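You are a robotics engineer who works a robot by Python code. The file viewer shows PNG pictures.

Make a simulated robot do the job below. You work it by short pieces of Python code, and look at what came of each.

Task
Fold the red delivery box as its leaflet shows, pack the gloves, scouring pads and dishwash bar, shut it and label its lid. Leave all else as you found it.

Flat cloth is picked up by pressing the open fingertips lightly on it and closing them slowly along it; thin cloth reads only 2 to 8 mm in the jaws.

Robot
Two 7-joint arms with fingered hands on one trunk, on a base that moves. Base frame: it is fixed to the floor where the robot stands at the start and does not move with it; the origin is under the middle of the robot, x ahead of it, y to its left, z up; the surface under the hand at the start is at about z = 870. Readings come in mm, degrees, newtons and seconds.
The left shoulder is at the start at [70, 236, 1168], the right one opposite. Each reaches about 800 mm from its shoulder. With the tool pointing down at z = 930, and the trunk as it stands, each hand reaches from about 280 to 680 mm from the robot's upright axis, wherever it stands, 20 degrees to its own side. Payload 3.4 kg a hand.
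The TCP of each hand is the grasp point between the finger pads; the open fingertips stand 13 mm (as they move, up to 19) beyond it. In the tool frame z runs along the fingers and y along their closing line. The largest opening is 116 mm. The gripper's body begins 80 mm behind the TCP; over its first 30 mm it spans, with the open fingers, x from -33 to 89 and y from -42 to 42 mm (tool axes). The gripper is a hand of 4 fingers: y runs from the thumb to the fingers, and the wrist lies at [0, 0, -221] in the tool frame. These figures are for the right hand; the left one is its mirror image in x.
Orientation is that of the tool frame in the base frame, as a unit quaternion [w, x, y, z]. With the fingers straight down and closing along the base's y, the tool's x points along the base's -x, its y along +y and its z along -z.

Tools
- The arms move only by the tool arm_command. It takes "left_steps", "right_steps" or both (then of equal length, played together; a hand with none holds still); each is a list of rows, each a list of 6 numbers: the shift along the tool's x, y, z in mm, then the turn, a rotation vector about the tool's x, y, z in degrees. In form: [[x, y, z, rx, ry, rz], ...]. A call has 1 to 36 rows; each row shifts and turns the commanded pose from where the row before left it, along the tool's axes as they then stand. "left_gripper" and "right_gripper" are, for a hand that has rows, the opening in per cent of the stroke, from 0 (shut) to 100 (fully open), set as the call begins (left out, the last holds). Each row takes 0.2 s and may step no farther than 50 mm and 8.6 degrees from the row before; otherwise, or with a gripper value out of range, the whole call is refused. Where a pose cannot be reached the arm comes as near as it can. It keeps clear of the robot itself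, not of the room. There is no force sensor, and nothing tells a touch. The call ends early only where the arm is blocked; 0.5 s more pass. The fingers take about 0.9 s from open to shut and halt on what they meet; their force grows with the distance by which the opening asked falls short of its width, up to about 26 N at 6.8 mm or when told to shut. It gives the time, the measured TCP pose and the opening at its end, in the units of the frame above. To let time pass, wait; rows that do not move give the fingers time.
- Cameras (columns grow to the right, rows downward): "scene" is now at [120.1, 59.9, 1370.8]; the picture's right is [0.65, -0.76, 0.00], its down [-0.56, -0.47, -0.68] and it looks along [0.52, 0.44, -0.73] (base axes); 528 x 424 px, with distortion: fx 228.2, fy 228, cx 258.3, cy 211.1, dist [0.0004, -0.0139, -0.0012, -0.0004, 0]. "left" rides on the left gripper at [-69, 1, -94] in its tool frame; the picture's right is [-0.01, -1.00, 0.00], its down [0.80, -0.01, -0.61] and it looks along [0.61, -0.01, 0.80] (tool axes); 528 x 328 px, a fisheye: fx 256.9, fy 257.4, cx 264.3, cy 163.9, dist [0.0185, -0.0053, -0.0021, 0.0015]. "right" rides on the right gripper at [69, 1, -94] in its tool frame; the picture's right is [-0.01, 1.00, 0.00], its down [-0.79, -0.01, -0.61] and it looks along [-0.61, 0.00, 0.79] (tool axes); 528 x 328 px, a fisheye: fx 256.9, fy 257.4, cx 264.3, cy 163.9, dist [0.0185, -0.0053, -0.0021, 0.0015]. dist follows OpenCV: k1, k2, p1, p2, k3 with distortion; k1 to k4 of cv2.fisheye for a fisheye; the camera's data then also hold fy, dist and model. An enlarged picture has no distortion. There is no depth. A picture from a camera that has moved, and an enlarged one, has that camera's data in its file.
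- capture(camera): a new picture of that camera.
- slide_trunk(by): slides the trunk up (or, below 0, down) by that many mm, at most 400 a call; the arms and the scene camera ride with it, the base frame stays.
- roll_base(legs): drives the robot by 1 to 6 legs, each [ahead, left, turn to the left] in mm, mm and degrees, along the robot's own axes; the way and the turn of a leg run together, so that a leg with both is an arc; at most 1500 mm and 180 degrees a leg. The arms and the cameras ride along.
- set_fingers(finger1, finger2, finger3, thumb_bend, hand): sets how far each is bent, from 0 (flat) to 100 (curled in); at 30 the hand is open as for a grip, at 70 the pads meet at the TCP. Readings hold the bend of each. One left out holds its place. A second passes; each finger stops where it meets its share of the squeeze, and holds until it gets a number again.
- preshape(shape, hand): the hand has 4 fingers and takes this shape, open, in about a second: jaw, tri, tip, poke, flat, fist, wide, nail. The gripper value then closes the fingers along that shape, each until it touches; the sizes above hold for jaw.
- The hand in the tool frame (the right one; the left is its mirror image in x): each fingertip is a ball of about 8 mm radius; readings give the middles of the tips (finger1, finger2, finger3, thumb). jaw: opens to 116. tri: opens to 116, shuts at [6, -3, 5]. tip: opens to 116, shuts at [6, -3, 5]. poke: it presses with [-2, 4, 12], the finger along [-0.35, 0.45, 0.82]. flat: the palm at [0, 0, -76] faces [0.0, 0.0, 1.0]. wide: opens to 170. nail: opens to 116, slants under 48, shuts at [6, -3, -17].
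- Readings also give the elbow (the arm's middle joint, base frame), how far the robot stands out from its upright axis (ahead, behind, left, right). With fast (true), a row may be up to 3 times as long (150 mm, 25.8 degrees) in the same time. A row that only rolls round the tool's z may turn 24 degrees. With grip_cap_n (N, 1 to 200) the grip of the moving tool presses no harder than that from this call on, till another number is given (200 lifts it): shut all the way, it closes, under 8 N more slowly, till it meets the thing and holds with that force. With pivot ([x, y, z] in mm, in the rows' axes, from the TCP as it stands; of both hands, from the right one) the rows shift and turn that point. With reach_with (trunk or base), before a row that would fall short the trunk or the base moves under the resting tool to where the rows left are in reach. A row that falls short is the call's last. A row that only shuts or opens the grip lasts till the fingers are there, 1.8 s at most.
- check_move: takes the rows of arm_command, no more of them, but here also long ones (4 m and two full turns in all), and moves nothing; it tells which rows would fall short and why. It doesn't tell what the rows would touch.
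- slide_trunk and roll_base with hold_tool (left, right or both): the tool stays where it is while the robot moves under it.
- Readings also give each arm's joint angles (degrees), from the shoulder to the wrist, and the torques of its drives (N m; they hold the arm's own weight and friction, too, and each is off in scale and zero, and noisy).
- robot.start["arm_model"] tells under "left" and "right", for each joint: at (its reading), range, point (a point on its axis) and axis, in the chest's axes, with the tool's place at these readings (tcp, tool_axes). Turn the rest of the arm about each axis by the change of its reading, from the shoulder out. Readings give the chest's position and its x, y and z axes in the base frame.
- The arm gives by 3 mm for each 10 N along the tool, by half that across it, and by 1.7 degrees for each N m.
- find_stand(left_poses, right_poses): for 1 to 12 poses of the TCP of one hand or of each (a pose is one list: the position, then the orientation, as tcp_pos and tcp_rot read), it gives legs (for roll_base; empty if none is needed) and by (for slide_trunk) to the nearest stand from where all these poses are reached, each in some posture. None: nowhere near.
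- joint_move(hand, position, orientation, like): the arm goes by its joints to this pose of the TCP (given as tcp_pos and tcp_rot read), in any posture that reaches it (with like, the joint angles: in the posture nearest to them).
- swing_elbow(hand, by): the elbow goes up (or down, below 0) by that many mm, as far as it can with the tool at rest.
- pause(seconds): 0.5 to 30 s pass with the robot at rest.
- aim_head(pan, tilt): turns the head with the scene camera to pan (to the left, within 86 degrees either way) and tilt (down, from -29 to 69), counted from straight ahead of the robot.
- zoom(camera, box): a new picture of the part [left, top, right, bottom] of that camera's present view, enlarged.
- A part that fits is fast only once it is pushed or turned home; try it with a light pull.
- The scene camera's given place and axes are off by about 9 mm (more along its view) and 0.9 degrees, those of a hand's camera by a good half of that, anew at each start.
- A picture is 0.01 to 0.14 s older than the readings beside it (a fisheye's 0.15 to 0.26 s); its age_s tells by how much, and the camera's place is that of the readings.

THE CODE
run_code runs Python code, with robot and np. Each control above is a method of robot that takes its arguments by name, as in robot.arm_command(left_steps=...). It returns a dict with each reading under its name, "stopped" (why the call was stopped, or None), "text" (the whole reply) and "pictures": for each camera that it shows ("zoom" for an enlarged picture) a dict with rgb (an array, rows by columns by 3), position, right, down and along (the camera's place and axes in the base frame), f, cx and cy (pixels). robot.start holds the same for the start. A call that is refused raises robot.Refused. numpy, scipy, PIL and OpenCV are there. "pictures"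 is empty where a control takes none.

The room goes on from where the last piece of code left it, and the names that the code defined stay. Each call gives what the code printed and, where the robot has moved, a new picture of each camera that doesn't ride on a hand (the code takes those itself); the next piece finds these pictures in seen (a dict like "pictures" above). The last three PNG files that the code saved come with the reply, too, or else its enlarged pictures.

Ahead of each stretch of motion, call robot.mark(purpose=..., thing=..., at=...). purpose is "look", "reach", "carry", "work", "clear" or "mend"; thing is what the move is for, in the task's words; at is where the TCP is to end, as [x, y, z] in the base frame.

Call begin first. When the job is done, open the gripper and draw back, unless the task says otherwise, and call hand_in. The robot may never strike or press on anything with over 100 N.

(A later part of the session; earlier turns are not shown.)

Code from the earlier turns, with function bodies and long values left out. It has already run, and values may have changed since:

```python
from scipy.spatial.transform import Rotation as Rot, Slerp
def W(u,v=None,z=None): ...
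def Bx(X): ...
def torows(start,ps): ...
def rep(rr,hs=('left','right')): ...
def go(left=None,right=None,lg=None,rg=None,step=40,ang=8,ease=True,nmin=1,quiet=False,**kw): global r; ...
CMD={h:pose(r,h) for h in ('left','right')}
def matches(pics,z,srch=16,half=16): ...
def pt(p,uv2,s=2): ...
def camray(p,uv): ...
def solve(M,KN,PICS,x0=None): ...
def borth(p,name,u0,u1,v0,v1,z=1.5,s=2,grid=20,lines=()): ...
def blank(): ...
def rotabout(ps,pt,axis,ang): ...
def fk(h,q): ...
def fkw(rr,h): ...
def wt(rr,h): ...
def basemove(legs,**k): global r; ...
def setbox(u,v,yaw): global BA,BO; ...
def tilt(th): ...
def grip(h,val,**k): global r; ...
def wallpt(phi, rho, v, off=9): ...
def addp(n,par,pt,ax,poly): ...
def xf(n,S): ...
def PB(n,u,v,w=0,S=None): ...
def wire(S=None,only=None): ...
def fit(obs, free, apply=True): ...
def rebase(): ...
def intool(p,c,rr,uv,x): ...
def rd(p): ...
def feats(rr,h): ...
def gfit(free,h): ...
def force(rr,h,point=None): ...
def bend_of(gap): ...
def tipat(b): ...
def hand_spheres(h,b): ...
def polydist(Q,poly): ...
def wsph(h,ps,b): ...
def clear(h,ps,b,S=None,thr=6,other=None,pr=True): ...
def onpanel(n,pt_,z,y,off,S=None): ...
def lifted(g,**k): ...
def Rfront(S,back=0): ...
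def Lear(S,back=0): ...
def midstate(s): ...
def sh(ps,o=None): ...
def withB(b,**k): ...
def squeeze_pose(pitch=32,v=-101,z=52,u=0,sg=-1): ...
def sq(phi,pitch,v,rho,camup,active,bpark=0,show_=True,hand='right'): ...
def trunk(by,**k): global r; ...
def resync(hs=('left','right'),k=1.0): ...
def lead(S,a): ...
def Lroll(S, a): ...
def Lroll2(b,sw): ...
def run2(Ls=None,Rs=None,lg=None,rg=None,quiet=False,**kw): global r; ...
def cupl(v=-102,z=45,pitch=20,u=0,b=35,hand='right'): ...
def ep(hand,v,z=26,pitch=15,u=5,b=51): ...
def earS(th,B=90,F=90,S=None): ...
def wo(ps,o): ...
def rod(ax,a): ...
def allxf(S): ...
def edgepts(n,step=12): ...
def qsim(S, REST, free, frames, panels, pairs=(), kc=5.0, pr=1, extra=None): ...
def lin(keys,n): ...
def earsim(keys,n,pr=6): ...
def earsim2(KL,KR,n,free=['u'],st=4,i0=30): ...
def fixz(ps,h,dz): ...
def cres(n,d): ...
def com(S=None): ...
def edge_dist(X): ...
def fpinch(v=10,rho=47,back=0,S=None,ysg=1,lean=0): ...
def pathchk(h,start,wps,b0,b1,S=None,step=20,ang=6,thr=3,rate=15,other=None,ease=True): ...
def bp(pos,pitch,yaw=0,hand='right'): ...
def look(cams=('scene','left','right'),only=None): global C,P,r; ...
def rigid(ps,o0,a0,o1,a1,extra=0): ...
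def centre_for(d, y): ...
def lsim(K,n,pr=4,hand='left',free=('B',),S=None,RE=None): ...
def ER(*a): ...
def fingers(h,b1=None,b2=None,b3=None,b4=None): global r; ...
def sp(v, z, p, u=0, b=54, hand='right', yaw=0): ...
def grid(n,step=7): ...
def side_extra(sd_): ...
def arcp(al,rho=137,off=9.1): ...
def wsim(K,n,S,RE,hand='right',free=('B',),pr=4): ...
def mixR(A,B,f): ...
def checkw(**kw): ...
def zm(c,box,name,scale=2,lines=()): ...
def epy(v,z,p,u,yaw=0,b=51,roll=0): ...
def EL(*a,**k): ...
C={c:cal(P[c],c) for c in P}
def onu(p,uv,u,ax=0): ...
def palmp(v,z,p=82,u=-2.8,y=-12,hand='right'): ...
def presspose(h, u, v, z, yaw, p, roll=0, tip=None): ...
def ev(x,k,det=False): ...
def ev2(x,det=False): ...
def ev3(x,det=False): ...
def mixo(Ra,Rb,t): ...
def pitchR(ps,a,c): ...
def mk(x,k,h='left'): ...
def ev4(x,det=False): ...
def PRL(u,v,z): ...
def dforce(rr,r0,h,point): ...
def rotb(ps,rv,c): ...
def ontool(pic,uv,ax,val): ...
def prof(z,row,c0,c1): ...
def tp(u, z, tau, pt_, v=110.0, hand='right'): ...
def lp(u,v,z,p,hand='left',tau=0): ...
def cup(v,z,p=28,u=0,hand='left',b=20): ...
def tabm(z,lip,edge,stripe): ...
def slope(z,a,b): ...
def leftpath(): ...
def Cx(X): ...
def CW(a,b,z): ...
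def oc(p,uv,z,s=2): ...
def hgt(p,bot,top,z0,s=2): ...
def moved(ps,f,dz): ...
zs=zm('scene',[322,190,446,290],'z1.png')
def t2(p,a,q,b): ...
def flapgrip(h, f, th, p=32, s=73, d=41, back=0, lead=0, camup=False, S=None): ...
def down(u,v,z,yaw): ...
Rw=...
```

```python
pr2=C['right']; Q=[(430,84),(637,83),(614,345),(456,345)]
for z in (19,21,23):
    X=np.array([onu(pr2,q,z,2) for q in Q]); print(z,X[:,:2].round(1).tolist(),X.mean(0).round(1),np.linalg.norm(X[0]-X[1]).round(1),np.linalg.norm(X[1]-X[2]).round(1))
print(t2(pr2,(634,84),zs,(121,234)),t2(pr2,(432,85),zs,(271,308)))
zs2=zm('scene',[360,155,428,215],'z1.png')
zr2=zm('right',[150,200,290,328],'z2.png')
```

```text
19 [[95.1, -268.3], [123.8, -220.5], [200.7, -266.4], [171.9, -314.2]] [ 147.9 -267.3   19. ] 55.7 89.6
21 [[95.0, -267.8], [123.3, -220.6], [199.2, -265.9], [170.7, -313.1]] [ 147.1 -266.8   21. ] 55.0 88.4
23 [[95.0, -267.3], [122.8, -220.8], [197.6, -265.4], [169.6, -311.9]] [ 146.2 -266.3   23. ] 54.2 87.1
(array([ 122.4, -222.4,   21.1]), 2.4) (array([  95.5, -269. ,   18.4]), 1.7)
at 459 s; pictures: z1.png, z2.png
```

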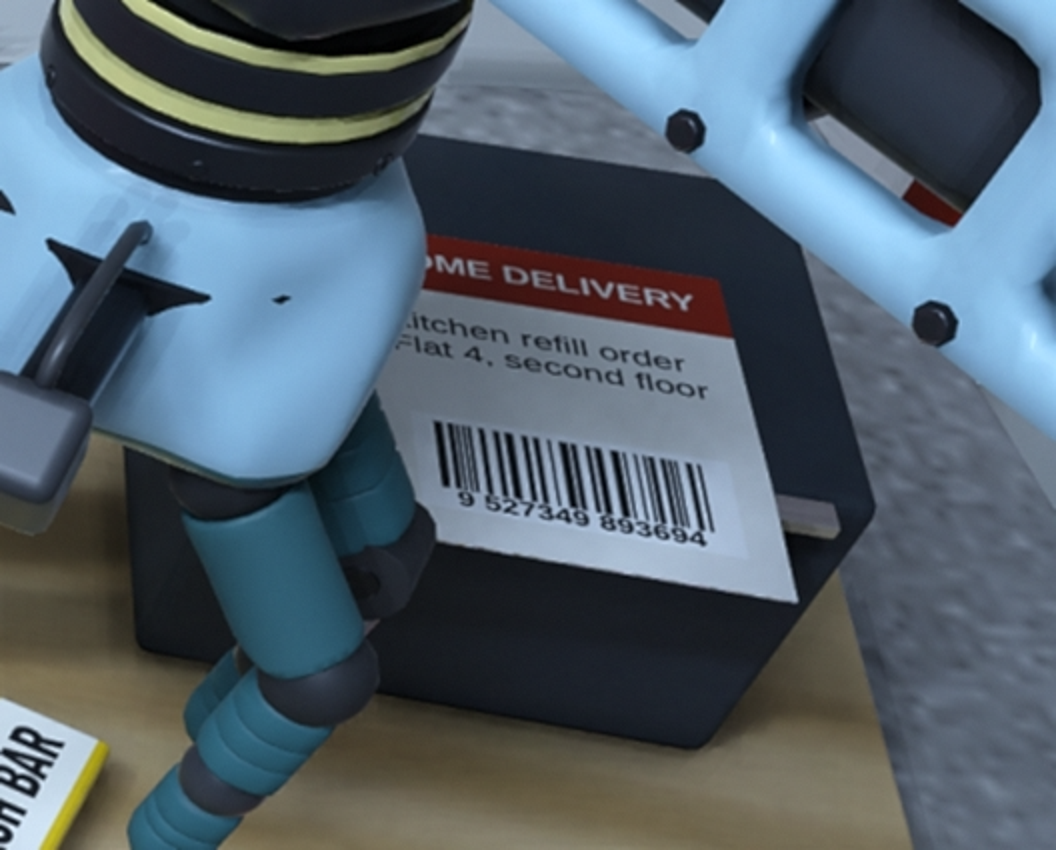

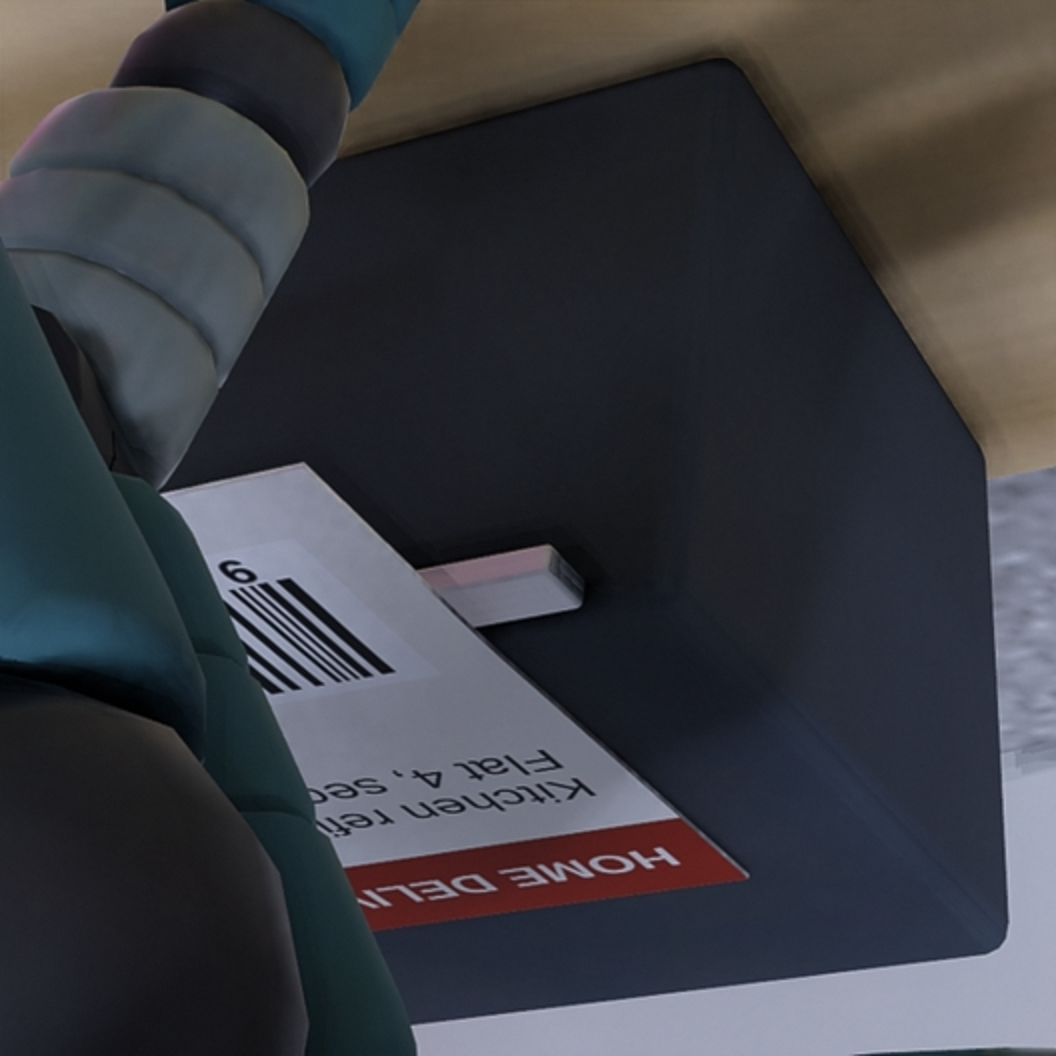

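```python
LZ1,LZ2=zs2,zr2
go(right=[down(145,-266.5,22.5,-31)],step=18,rg=41)
r=robot.arm_command(right_steps=[[0]*6],right_gripper=0,grip_cap_n=12); rep(r,['right'])
robot.mark(purpose='carry',thing='dishwash bar',at=W(4,0,36).tolist())
go(right=[down(143,-265,48,-31)],step=12)
look(('right',),only=())
```

```text
t 460.4 rows 3
right tcp [ 145.8 -266.5   22.1] err [ 0.8 -0.  -0.4] [-1.   0.6  0.3] w 69.0 bend [47.0, 47.0, 46.0, 46.0] 
   tips [[150.6, -220.9, 16.3], [183.3, -240.2, 16.5], [141.0, -311.8, 18.1], [108.9, -293.9, 18.0]] 
   q [75.3, 26.4, -76.8, 53.6, 74.8, -88.2, -33.2] tau [13.48, 1.64, 6.08, 1.02, -0.01, 0.07, 0.14]
right tcp [ 146.4 -266.3   22.3] err [ 1.4  0.2 -0.2] [-0.8  0.4  0.3] w 57.2 bend [51.0, 51.0, 51.0, 50.0] 
   tips [[148.3, -225.9, 16.8], [180.9, -245.5, 17.5], [145.4, -305.9, 17.5], [111.5, -289.2, 17.3]] 
   q [75.2, 26.6, -76.7, 53.7, 74.9, -88.0, -33.2] tau [13.39, 2.62, 5.21, 0.46, -0.43, -0.46, 0.16]
t 462.8 rows 3
right tcp [ 143.5 -265.5   45.4] err [ 0.5 -0.5 -2.6] [-1.   0.5  0.3] w 51.2 bend [54.0, 53.0, 53.0, 51.0] 
   tips [[143.1, -228.5, 40.7], [177.1, -247.0, 40.6], [143.8, -303.6, 42.2], [110.8, -286.7, 42.3]] 
   q [77.0, 27.6, -75.8, 56.6, 75.1, -91.1, -31.7] tau [15.86, 1.22, 7.0, 0.77, -0.01, -0.04, 0.11]
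at 463 s; pictures: scene, right.png
```

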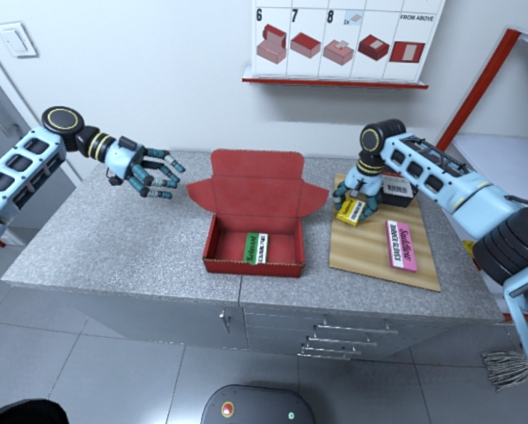

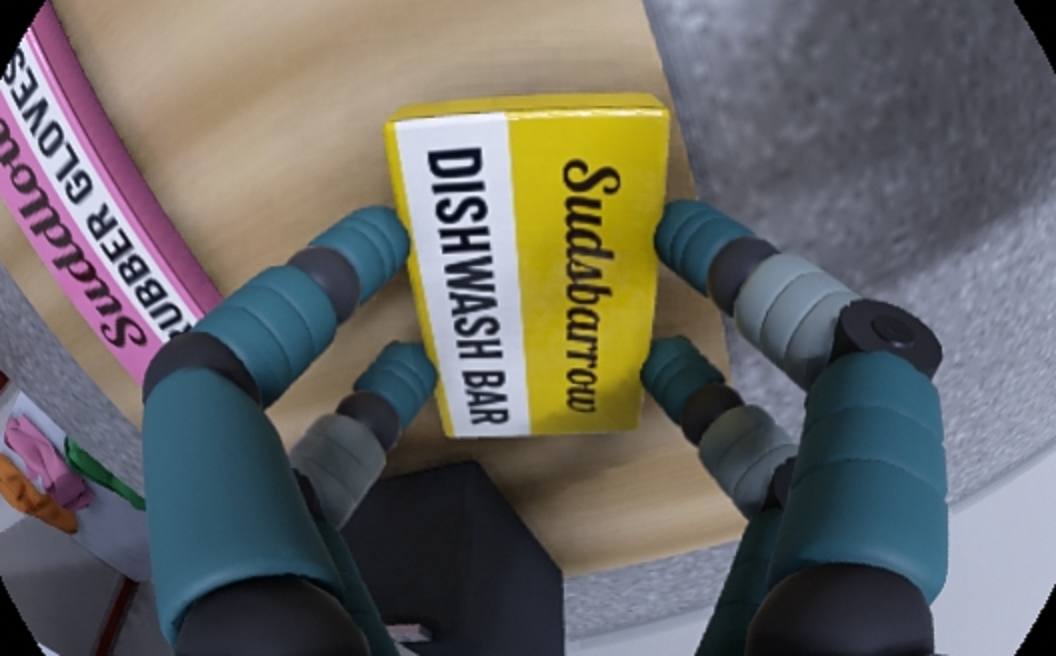

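```python
pr3=C['right']; Q=[(385,125),(669,110),(638,429),(446,437)]
for z in (20,30,36,40,43):
    X=np.array([onu(pr3,q,z,2) for q in Q]); print(z,X.mean(0).round(1),np.linalg.norm(X[0]-X[1]).round(1),np.linalg.norm(X[3]-X[2]).round(1),np.linalg.norm(X[1]-X[2]).round(1))
zs3=zm('scene',[325,180,385,235],'z1.png'); rep(r,['right'])
```

```text
20 [ 157.4 -273.5   20. ] 66.9 67.3 107.0
30 [ 151.6 -270.    30. ] 61.3 61.7 98.0
36 [ 148.1 -267.9   36. ] 57.9 58.3 92.6
40 [ 145.8 -266.4   40. ] 55.7 56.0 89.0
43 [ 144.1 -265.4   43. ] 54.0 54.3 86.3
right tcp [ 143.5 -265.5   45.4] err [ 0.5 -0.5 -2.6] [-1.   0.5  0.3] w 51.2 bend [54.0, 53.0, 53.0, 51.0] 
   tips [[143.1, -228.5, 40.7], [177.1, -247.0, 40.6], [143.8, -303.6, 42.2], [110.8, -286.7, 42.3]] 
   q [77.0, 27.6, -75.8, 56.6, 75.1, -91.1, -31.7] tau [15.86, 1.22, 7.0, 0.77, -0.01, -0.04, 0.11]
at 463 s; pictures: z1.png
```

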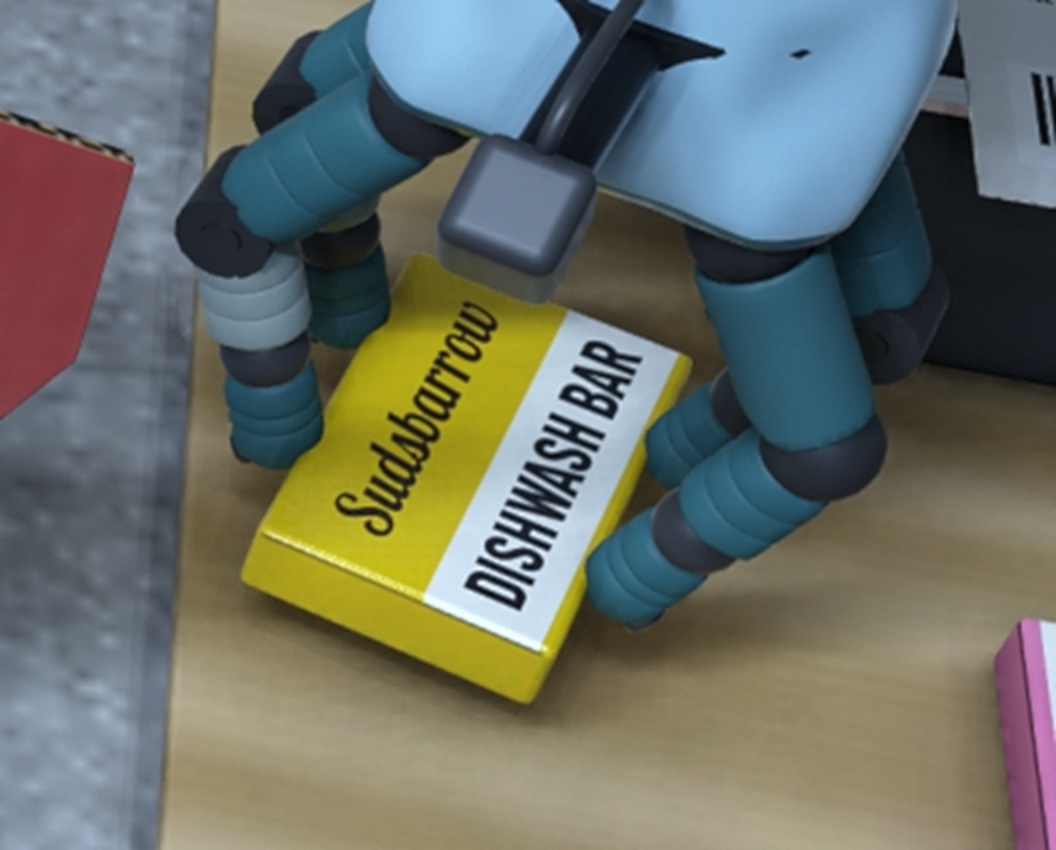

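```python
Rw=[down(120,-265,82,-28),down(65,-262,108,-22),down(10,-215,120,-14),down(-8,-110,123,-5),down(-4,-22,120,0),down(1,0,90,0),down(2,0,55,0)]
pathchk('right',CMD['right'],Rw,[52]*4,[52]*4)
go(right=Rw,step=32)
look(('right',),only=())
```

```text
right 27 rows {}
t 466.6 rows 17
right tcp [ 3.5 -0.9 49.8] err [ 1.5 -0.9 -5.2] [-0.9  0.5  0.5] w 51.0 bend [54.0, 53.0, 53.0, 51.0] 
   tips [[-16.1, 30.6, 45.5], [22.6, 32.4, 44.9], [23.5, -33.3, 46.2], [-14.6, -35.9, 46.6]] 
   q [76.6, 6.3, -83.0, 78.9, 75.9, -93.7, -18.9] tau [12.91, 0.08, 7.65, 1.15, -0.13, 0.11, 0.15]
at 467 s; pictures: scene, right.png
```

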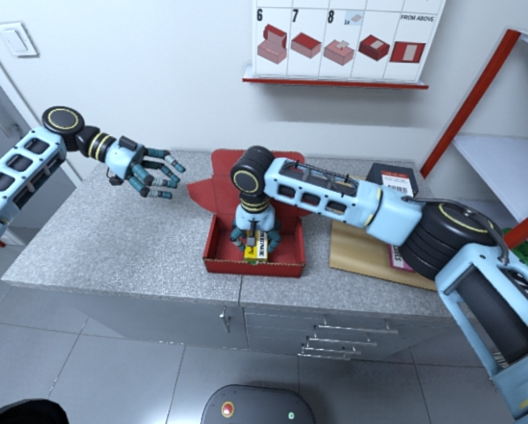

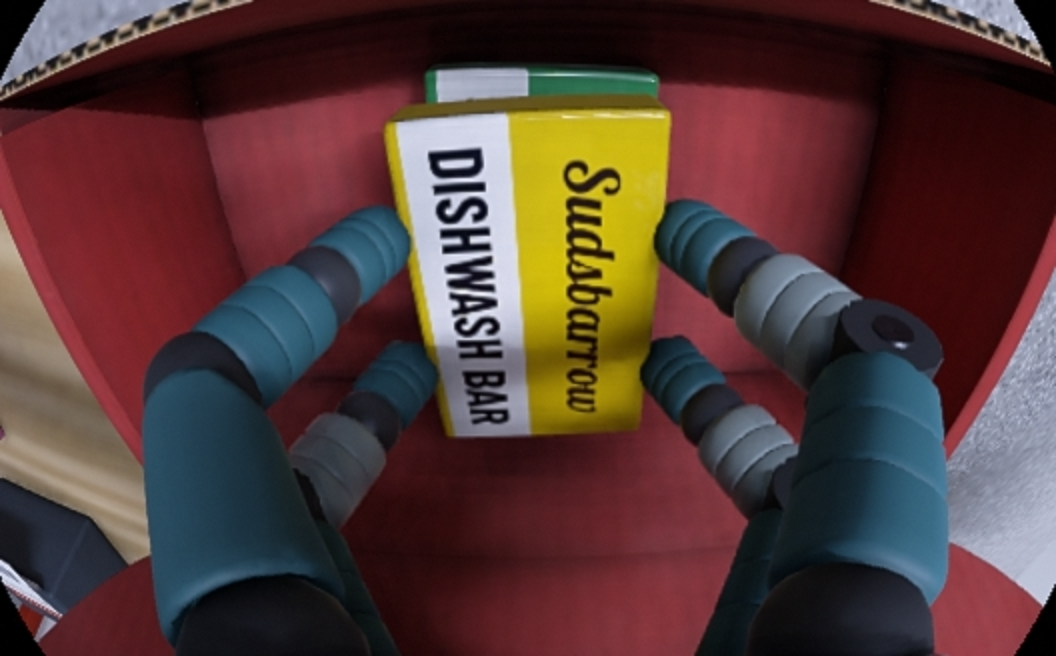

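```python
go(right=[down(2,2,42,0)],step=6)
go(right=[down(2,2,42,0)],rg=40,grip_cap_n=200,nmin=2,quiet=True)
robot.mark(purpose='reach',thing='rubber gloves',at=W(46,-381,21).tolist())
Rw=[down(1,0,80,0),down(-2,-18,110,0),down(-5,-110,118,-2),down(5,-230,112,-6),down(35,-335,95,-9),down(46,-381,72,-10.8)]
go(right=Rw,step=44,rg=47)
look(('scene','right'),only=())
```

```text
t 467.7 rows 3
right tcp [ 2.6  1.6 36.5] err [ 0.6 -0.4 -5.5] [-0.9  0.5  0.5] w 51.0 bend [54.0, 53.0, 53.0, 51.0] 
   tips [[-17.0, 33.0, 32.2], [21.7, 34.8, 31.6], [22.6, -30.8, 32.9], [-15.5, -33.5, 33.3]] 
   q [75.4, 5.8, -83.8, 78.0, 74.9, -92.5, -19.1] tau [12.92, 0.35, 7.71, 1.17, -0.1, 0.08, 0.09]
t 472.1 rows 13
right tcp [  47.6 -382.    72.2] err [ 1.6 -1.   0.2] [-1.1  0.4  0.1] w 77.6 bend [43.0, 43.0, 43.0, 44.0] 
   tips [[37.5, -331.5, 66.3], [75.7, -337.4, 67.2], [57.5, -431.7, 67.5], [20.8, -425.4, 69.0]] 
   q [73.9, 60.1, -73.6, 90.1, 81.2, -93.1, -50.6] tau [11.61, 3.07, 8.18, 0.25, -0.02, -0.03, 0.12]
at 472 s; pictures: scene, scene.png, right.png
```

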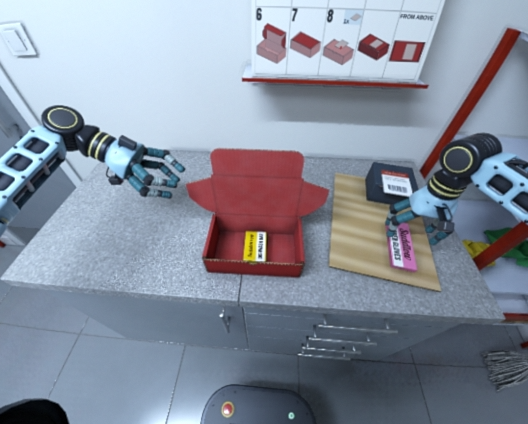

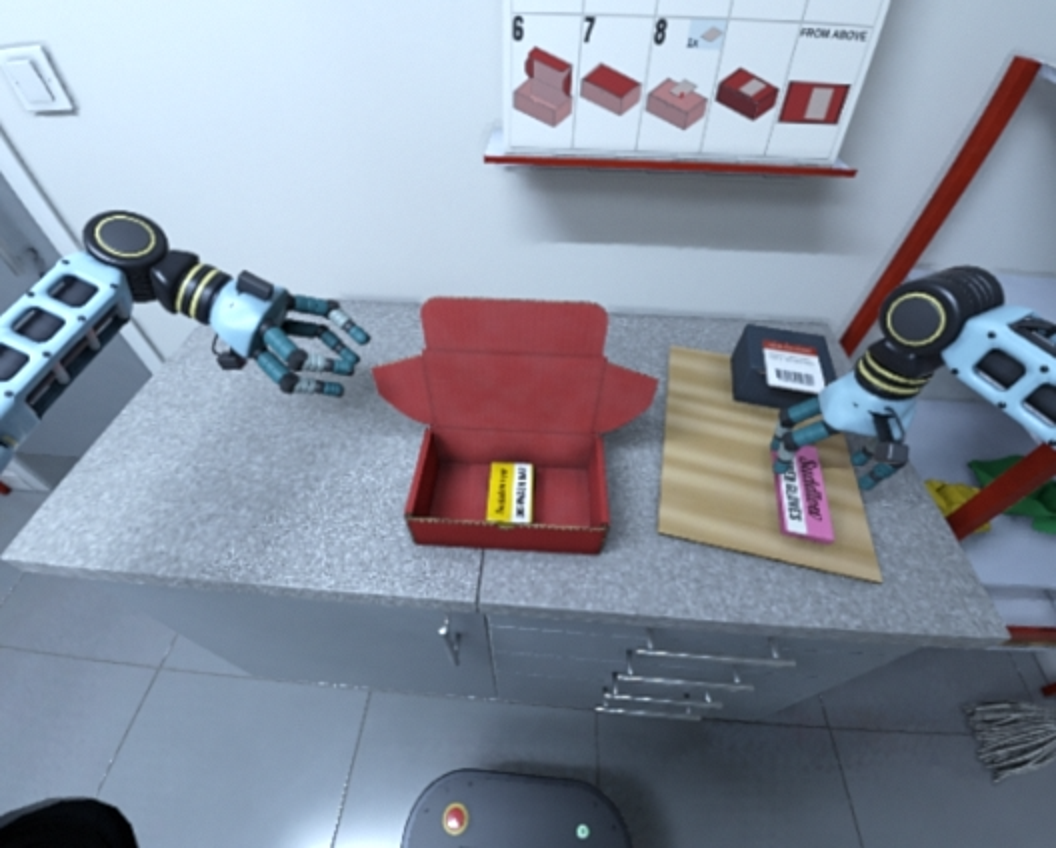

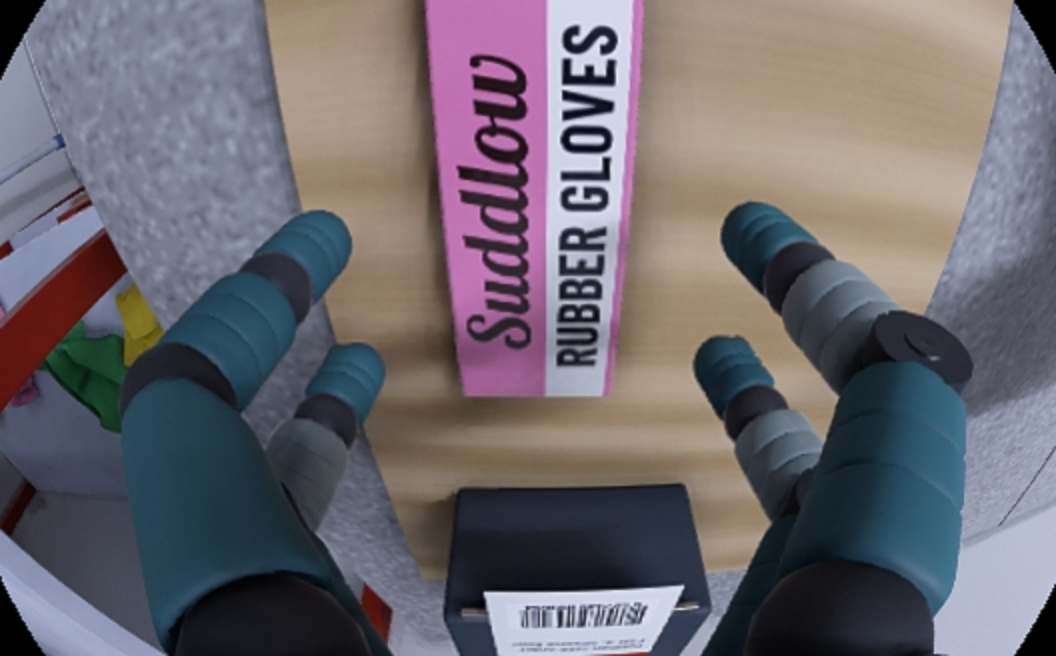

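```python
pr4=C['right']; print([onu(pr4,q,21,2).round(1).tolist() for q in [(464,396),(607,396),(426,5),(643,5)]])
print('elbow',Bx(r['right_elbow']).round(0))
sc=C['scene']
print('front upright foot?',[onu(sc,q,z,2).round(0).tolist() for q,z in [((955,528),-50),((955,528),0),((1050,462),150),((1050,462),200)]])
print(t2(sc,(1000,492),pr4,(60,310)))
LZ3=zm('scene',[360,155,428,215],'z1.png')
LZ4=zm('right',[215,235,365,328],'z2.png')
```

```text
[[116.6, -424.2, 21.0], [127.1, -368.9, 21.0], [-20.9, -398.4, 21.0], [-9.7, -341.8, 21.0]]
elbow [-232. -498.  285.]
front upright foot? [[41.0, -629.0, -50.0], [10.0, -577.0, 0.0], [5.0, -571.0, 150.0], [-37.0, -499.0, 200.0]]
(array([  44.7, -631.7,   20.7]), 23.5)
at 472 s; pictures: z1.png, z2.png
```

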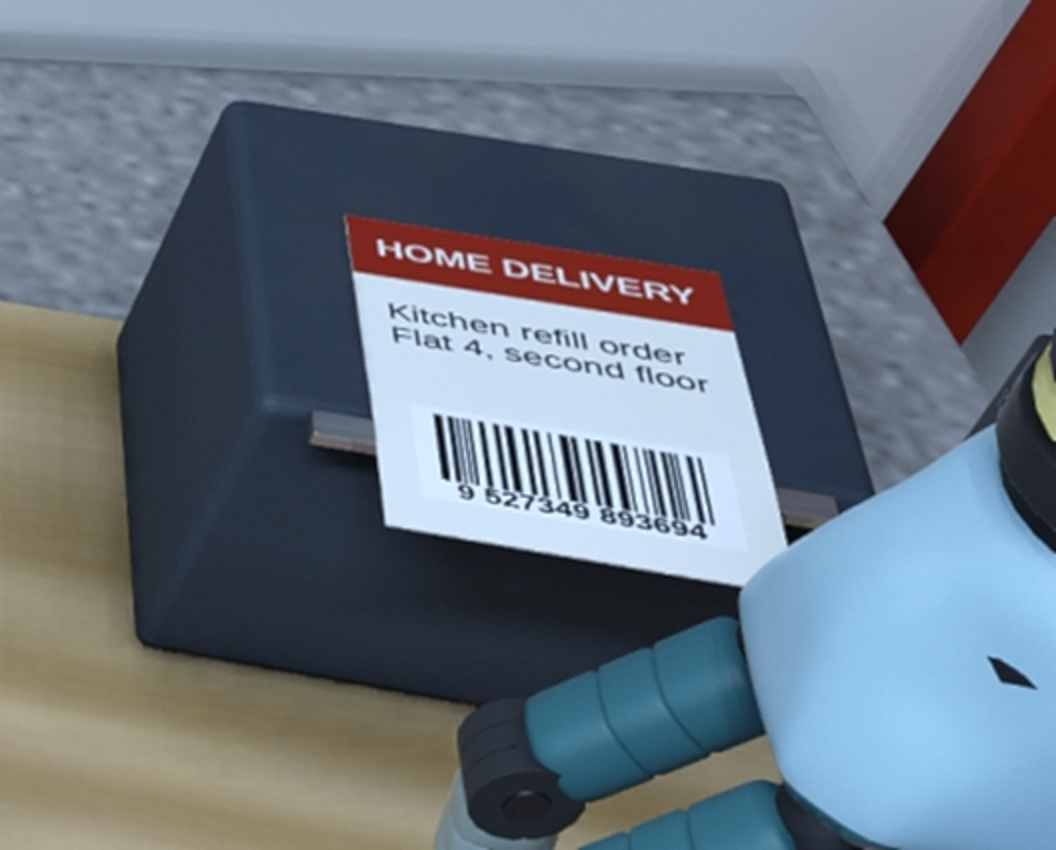

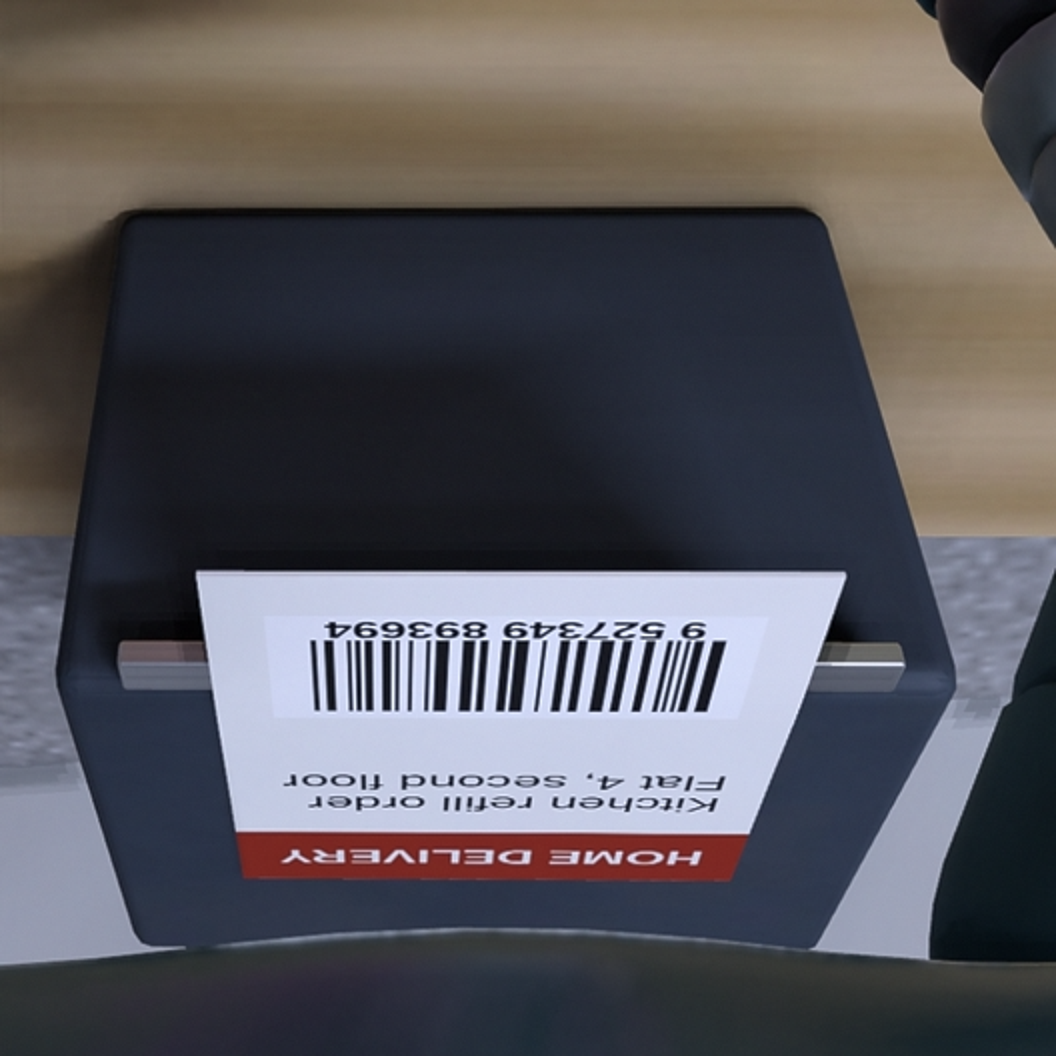

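```python
go(right=[down(47,-381.5,20.5,-10.8)],step=18,rg=41)
r=robot.arm_command(right_steps=[[0]*6]*2,right_gripper=0,grip_cap_n=12); rep(r,['right'])
look(('right',),only=())
```

```text
t 473.8 rows 3
right tcp [  48.1 -383.3   22.4] err [ 1.1 -1.8  1.9] [-1.   0.5  0.1] w 68.8 bend [46.0, 46.0, 46.0, 47.0] 
   tips [[37.8, -337.9, 17.3], [74.5, -345.7, 16.4], [59.5, -428.3, 18.9], [23.0, -421.1, 18.8]] 
   q [69.5, 59.0, -76.6, 87.5, 79.0, -86.0, -51.5] tau [10.19, 2.53, 7.58, 0.92, -0.11, 0.12, 0.16]
right tcp [  47.7 -382.4   22.2] err [ 0.7 -0.9  1.7] [-0.9  0.5  0.3] w 51.0 bend [51.0, 51.0, 53.0, 52.0] 
   tips [[35.3, -343.5, 16.5], [73.0, -350.7, 17.4], [60.7, -417.7, 18.7], [23.2, -410.4, 18.2]] 
   q [69.4, 58.9, -76.6, 87.6, 79.0, -86.0, -51.4] tau [10.66, 3.38, 7.25, 0.17, -0.29, -0.15, 0.13]
at 476 s; pictures: scene, right.png
```

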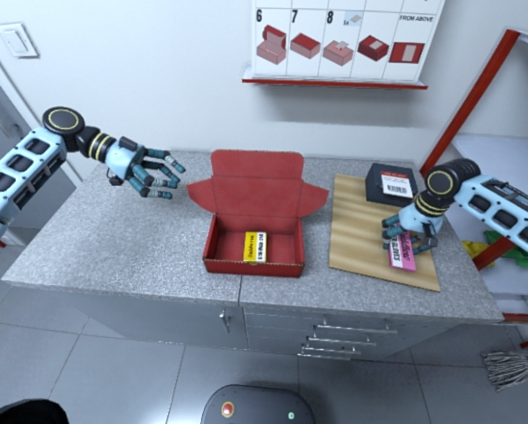

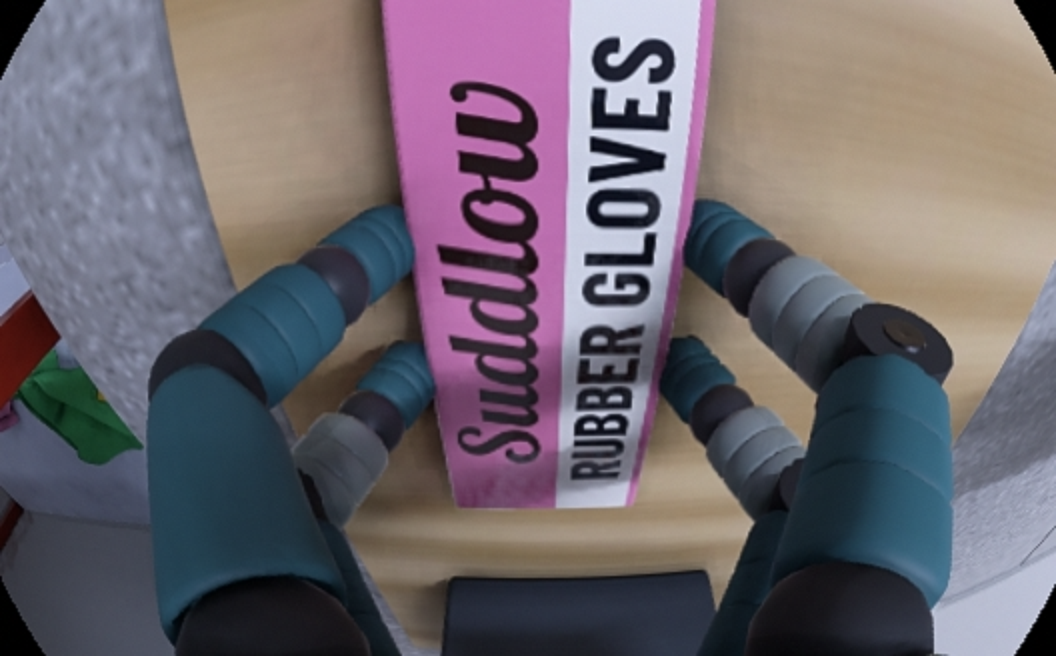

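```python
robot.mark(purpose='carry',thing='rubber gloves',at=W(0,0,50).tolist())
Rw=[down(44,-379,48,-9),down(25,-345,90,15),down(0,-280,116,55),down(-12,-200,124,82),down(-12,-100,125,90),down(-7,-18,120,90),down(-3,1,96,90)]
pathchk('right',CMD['right'],Rw,[52]*4,[52]*4)
print(robot.check_move(right_steps=torows(CMD['right'],Rw))['text'][:200])
go(right=Rw,step=36)
look(('scene','right'),only=['base','F','oL','oR','B'])
```

```text
right 33 rows {}
every row is in reach
right fingertips at the last pose, as now bent (base frame): [[391.0, 123.0, 957.0], [386.0, 161.0, 958.0], [454.0, 170.0, 957.0], [458.0, 132.0, 958.0]]
t 481.1 rows 22
right tcp [-1.9  0.3 90.5] err [ 1.1 -0.7 -5.5] [-1.   0.5  0.1] w 51.0 bend [51.0, 51.0, 53.0, 52.0] 
   tips [[-38.0, -19.1, 85.9], [-37.7, 19.3, 86.4], [30.4, 19.5, 86.0], [29.9, -18.6, 86.6]] 
   q [81.3, 6.7, -82.0, 81.0, 80.2, -96.4, -106.8] tau [12.69, 0.88, 7.97, 0.86, -0.08, 0.0, 0.16]
at 481 s; pictures: scene, scene.png, right.png
```

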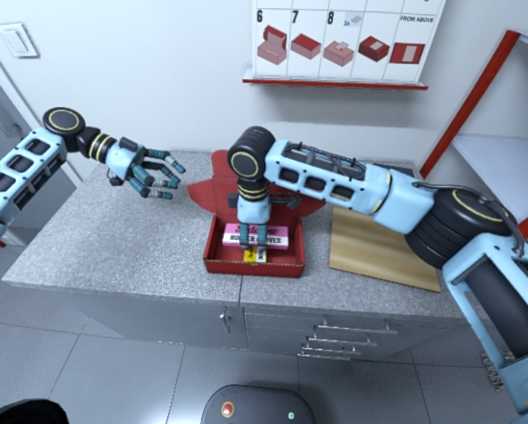

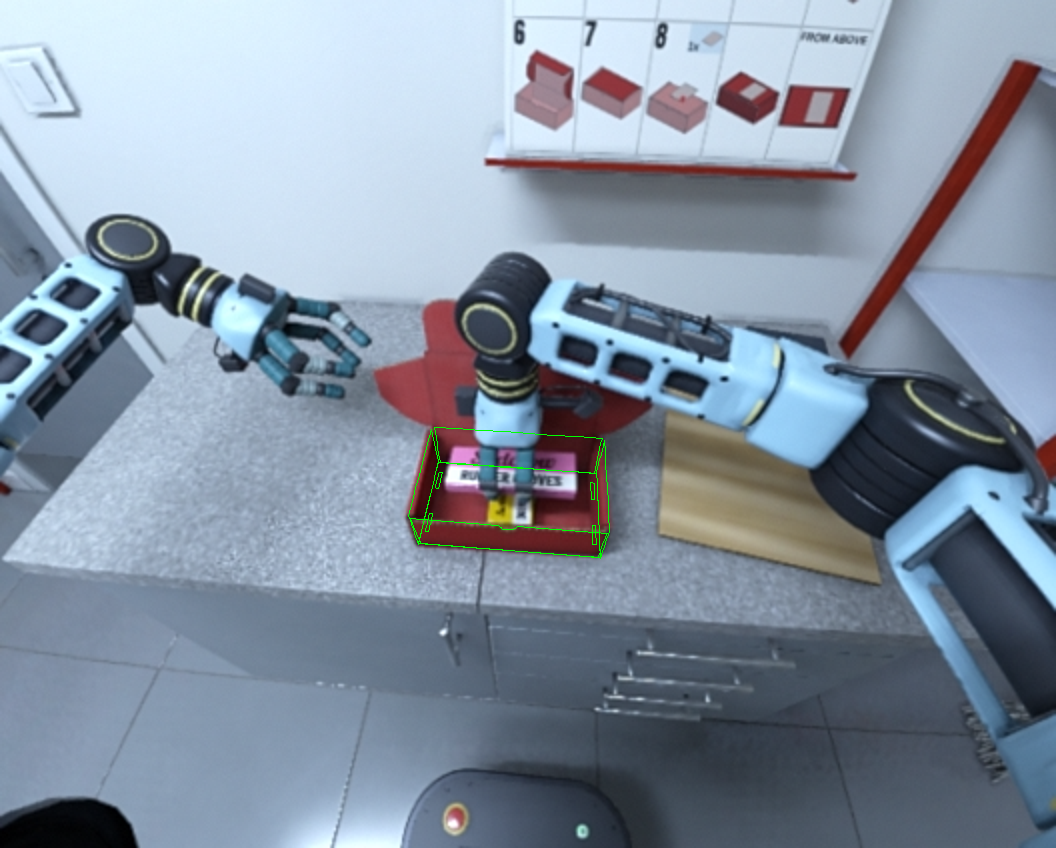

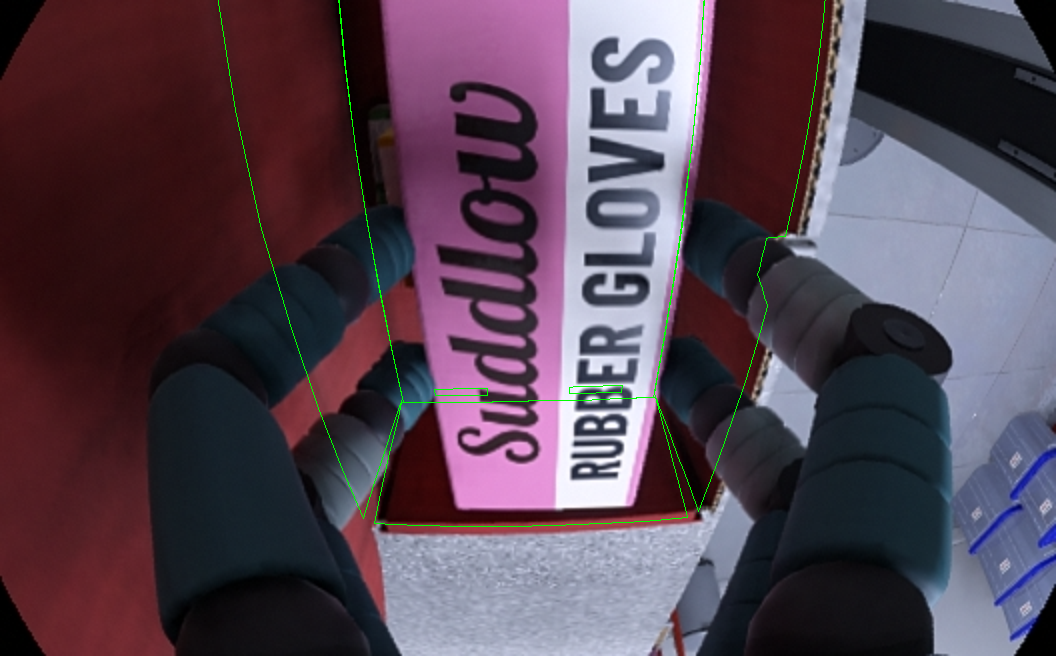

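```python
go(right=[down(-1,1.5,54.5,90)],step=14)
look(('right',),only=())
zm('scene',[195,190,315,286],'z1.png')
```

```text
t 482.3 rows 3
right tcp [ 0.7  2.3 49. ] err [ 1.7  0.8 -5.5] [-1.   0.5  0.2] w 51.0 bend [51.0, 51.0, 53.0, 52.0] 
   tips [[-35.4, -17.2, 44.4], [-35.2, 21.2, 44.9], [32.9, 21.5, 44.5], [32.5, -16.6, 45.1]] 
   q [77.5, 6.0, -84.6, 78.6, 77.1, -92.6, -108.2] tau [12.72, 0.34, 7.49, 1.18, -0.15, 0.12, 0.16]
at 482 s; pictures: scene, right.png, z1.png
```

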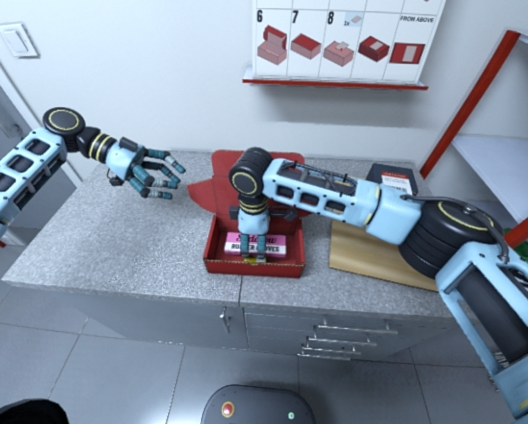

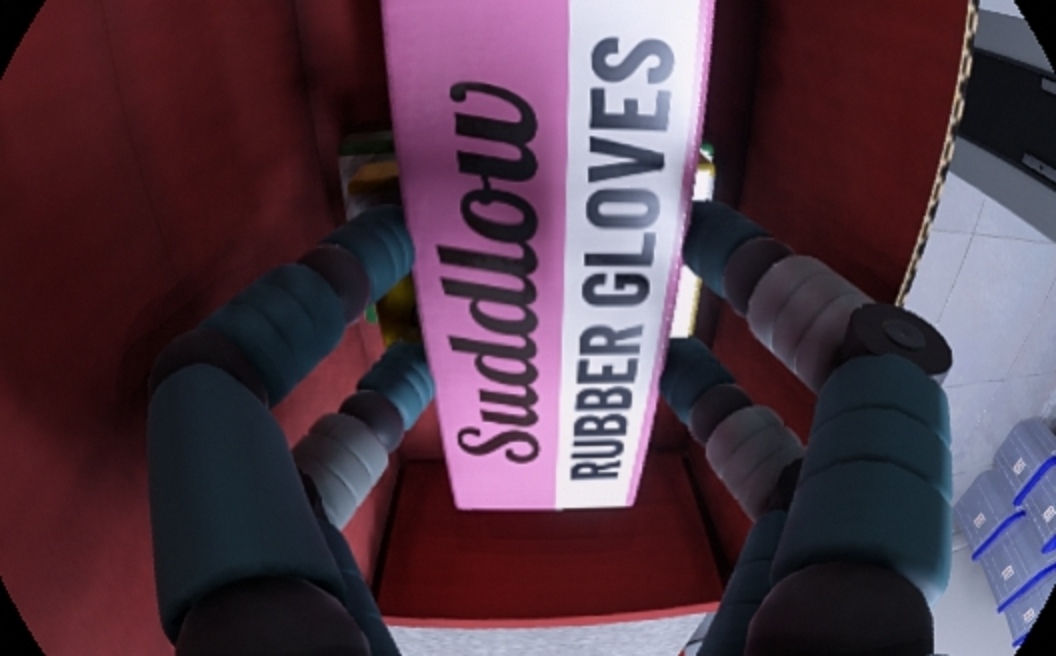

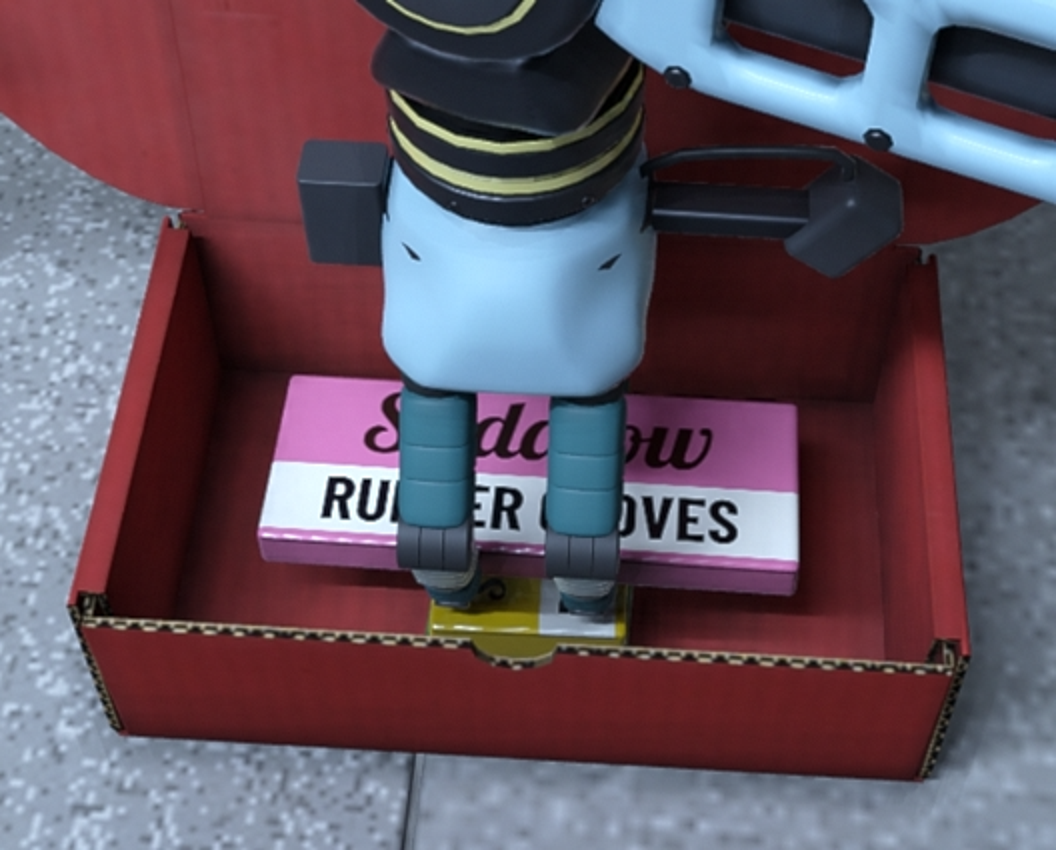

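```python
go(right=[down(-1,1.5,53,90)],rg=37,grip_cap_n=200,nmin=3,quiet=True)
Rpre=flapgrip('right',0,0,back=55)
robot.mark(purpose='reach',thing='side flaps of the lid',at=flapgrip('right',0,0)[0].tolist())
Rv=down(0,0,0,90)[1]
mixR=lambda A,B,f: Slerp([0,1],Rot.from_matrix([A,B]))(f).as_matrix()
Rw=[down(-3,0,80,90),down(-8,-15,112,90),(W(-10,-100,135),mixR(Rv,Rpre[1],.3)),(W(0,-185,160),mixR(Rv,Rpre[1],.65)),(W(40,-205,178),mixR(Rv,Rpre[1],.95)),Rpre]
pathchk('right',CMD['right'],Rw,[48]*4,[48]*4,thr=6)
print(robot.check_move(right_steps=torows(CMD['right'],Rw))['text'][:200])
go(right=Rw[:2],step=30,quiet=True,ease=False)
go(right=Rw[2:],step=42,rg=24)
look(only=['base','F','oL','oR','B','lid','tuck','fL','fR'])
```

```text
right 21 rows {'fin3/lid': (5.1, 0.5), 'fin4/lid': (5.1, 0.5)}
every row is in reach
right fingertips at the last pose, as now bent (base frame): [[488.0, -46.0, 1031.0], [488.0, -25.0, 1063.0], [566.0, -15.0, 1056.0], [566.0, -36.0, 1026.0]]
t 487.5 rows 10
right tcp [  77.1 -191.8  177.4] err [ 1.7  2.1 -0.2] [-1.   0.6  0.2] w 39.9 bend [56.0, 56.0, 56.0, 56.0] 
   tips [[47.4, -199.3, 161.6], [50.0, -177.2, 192.3], [106.2, -177.2, 188.3], [102.8, -197.4, 156.5]] 
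   q [61.9, 47.6, -51.2, 77.7, 121.3, -81.6, -154.5] tau [12.83, 3.04, 7.26, 1.48, 0.55, 0.25, 0.11]
at 488 s; pictures: scene, scene.png, left.png, right.png
```

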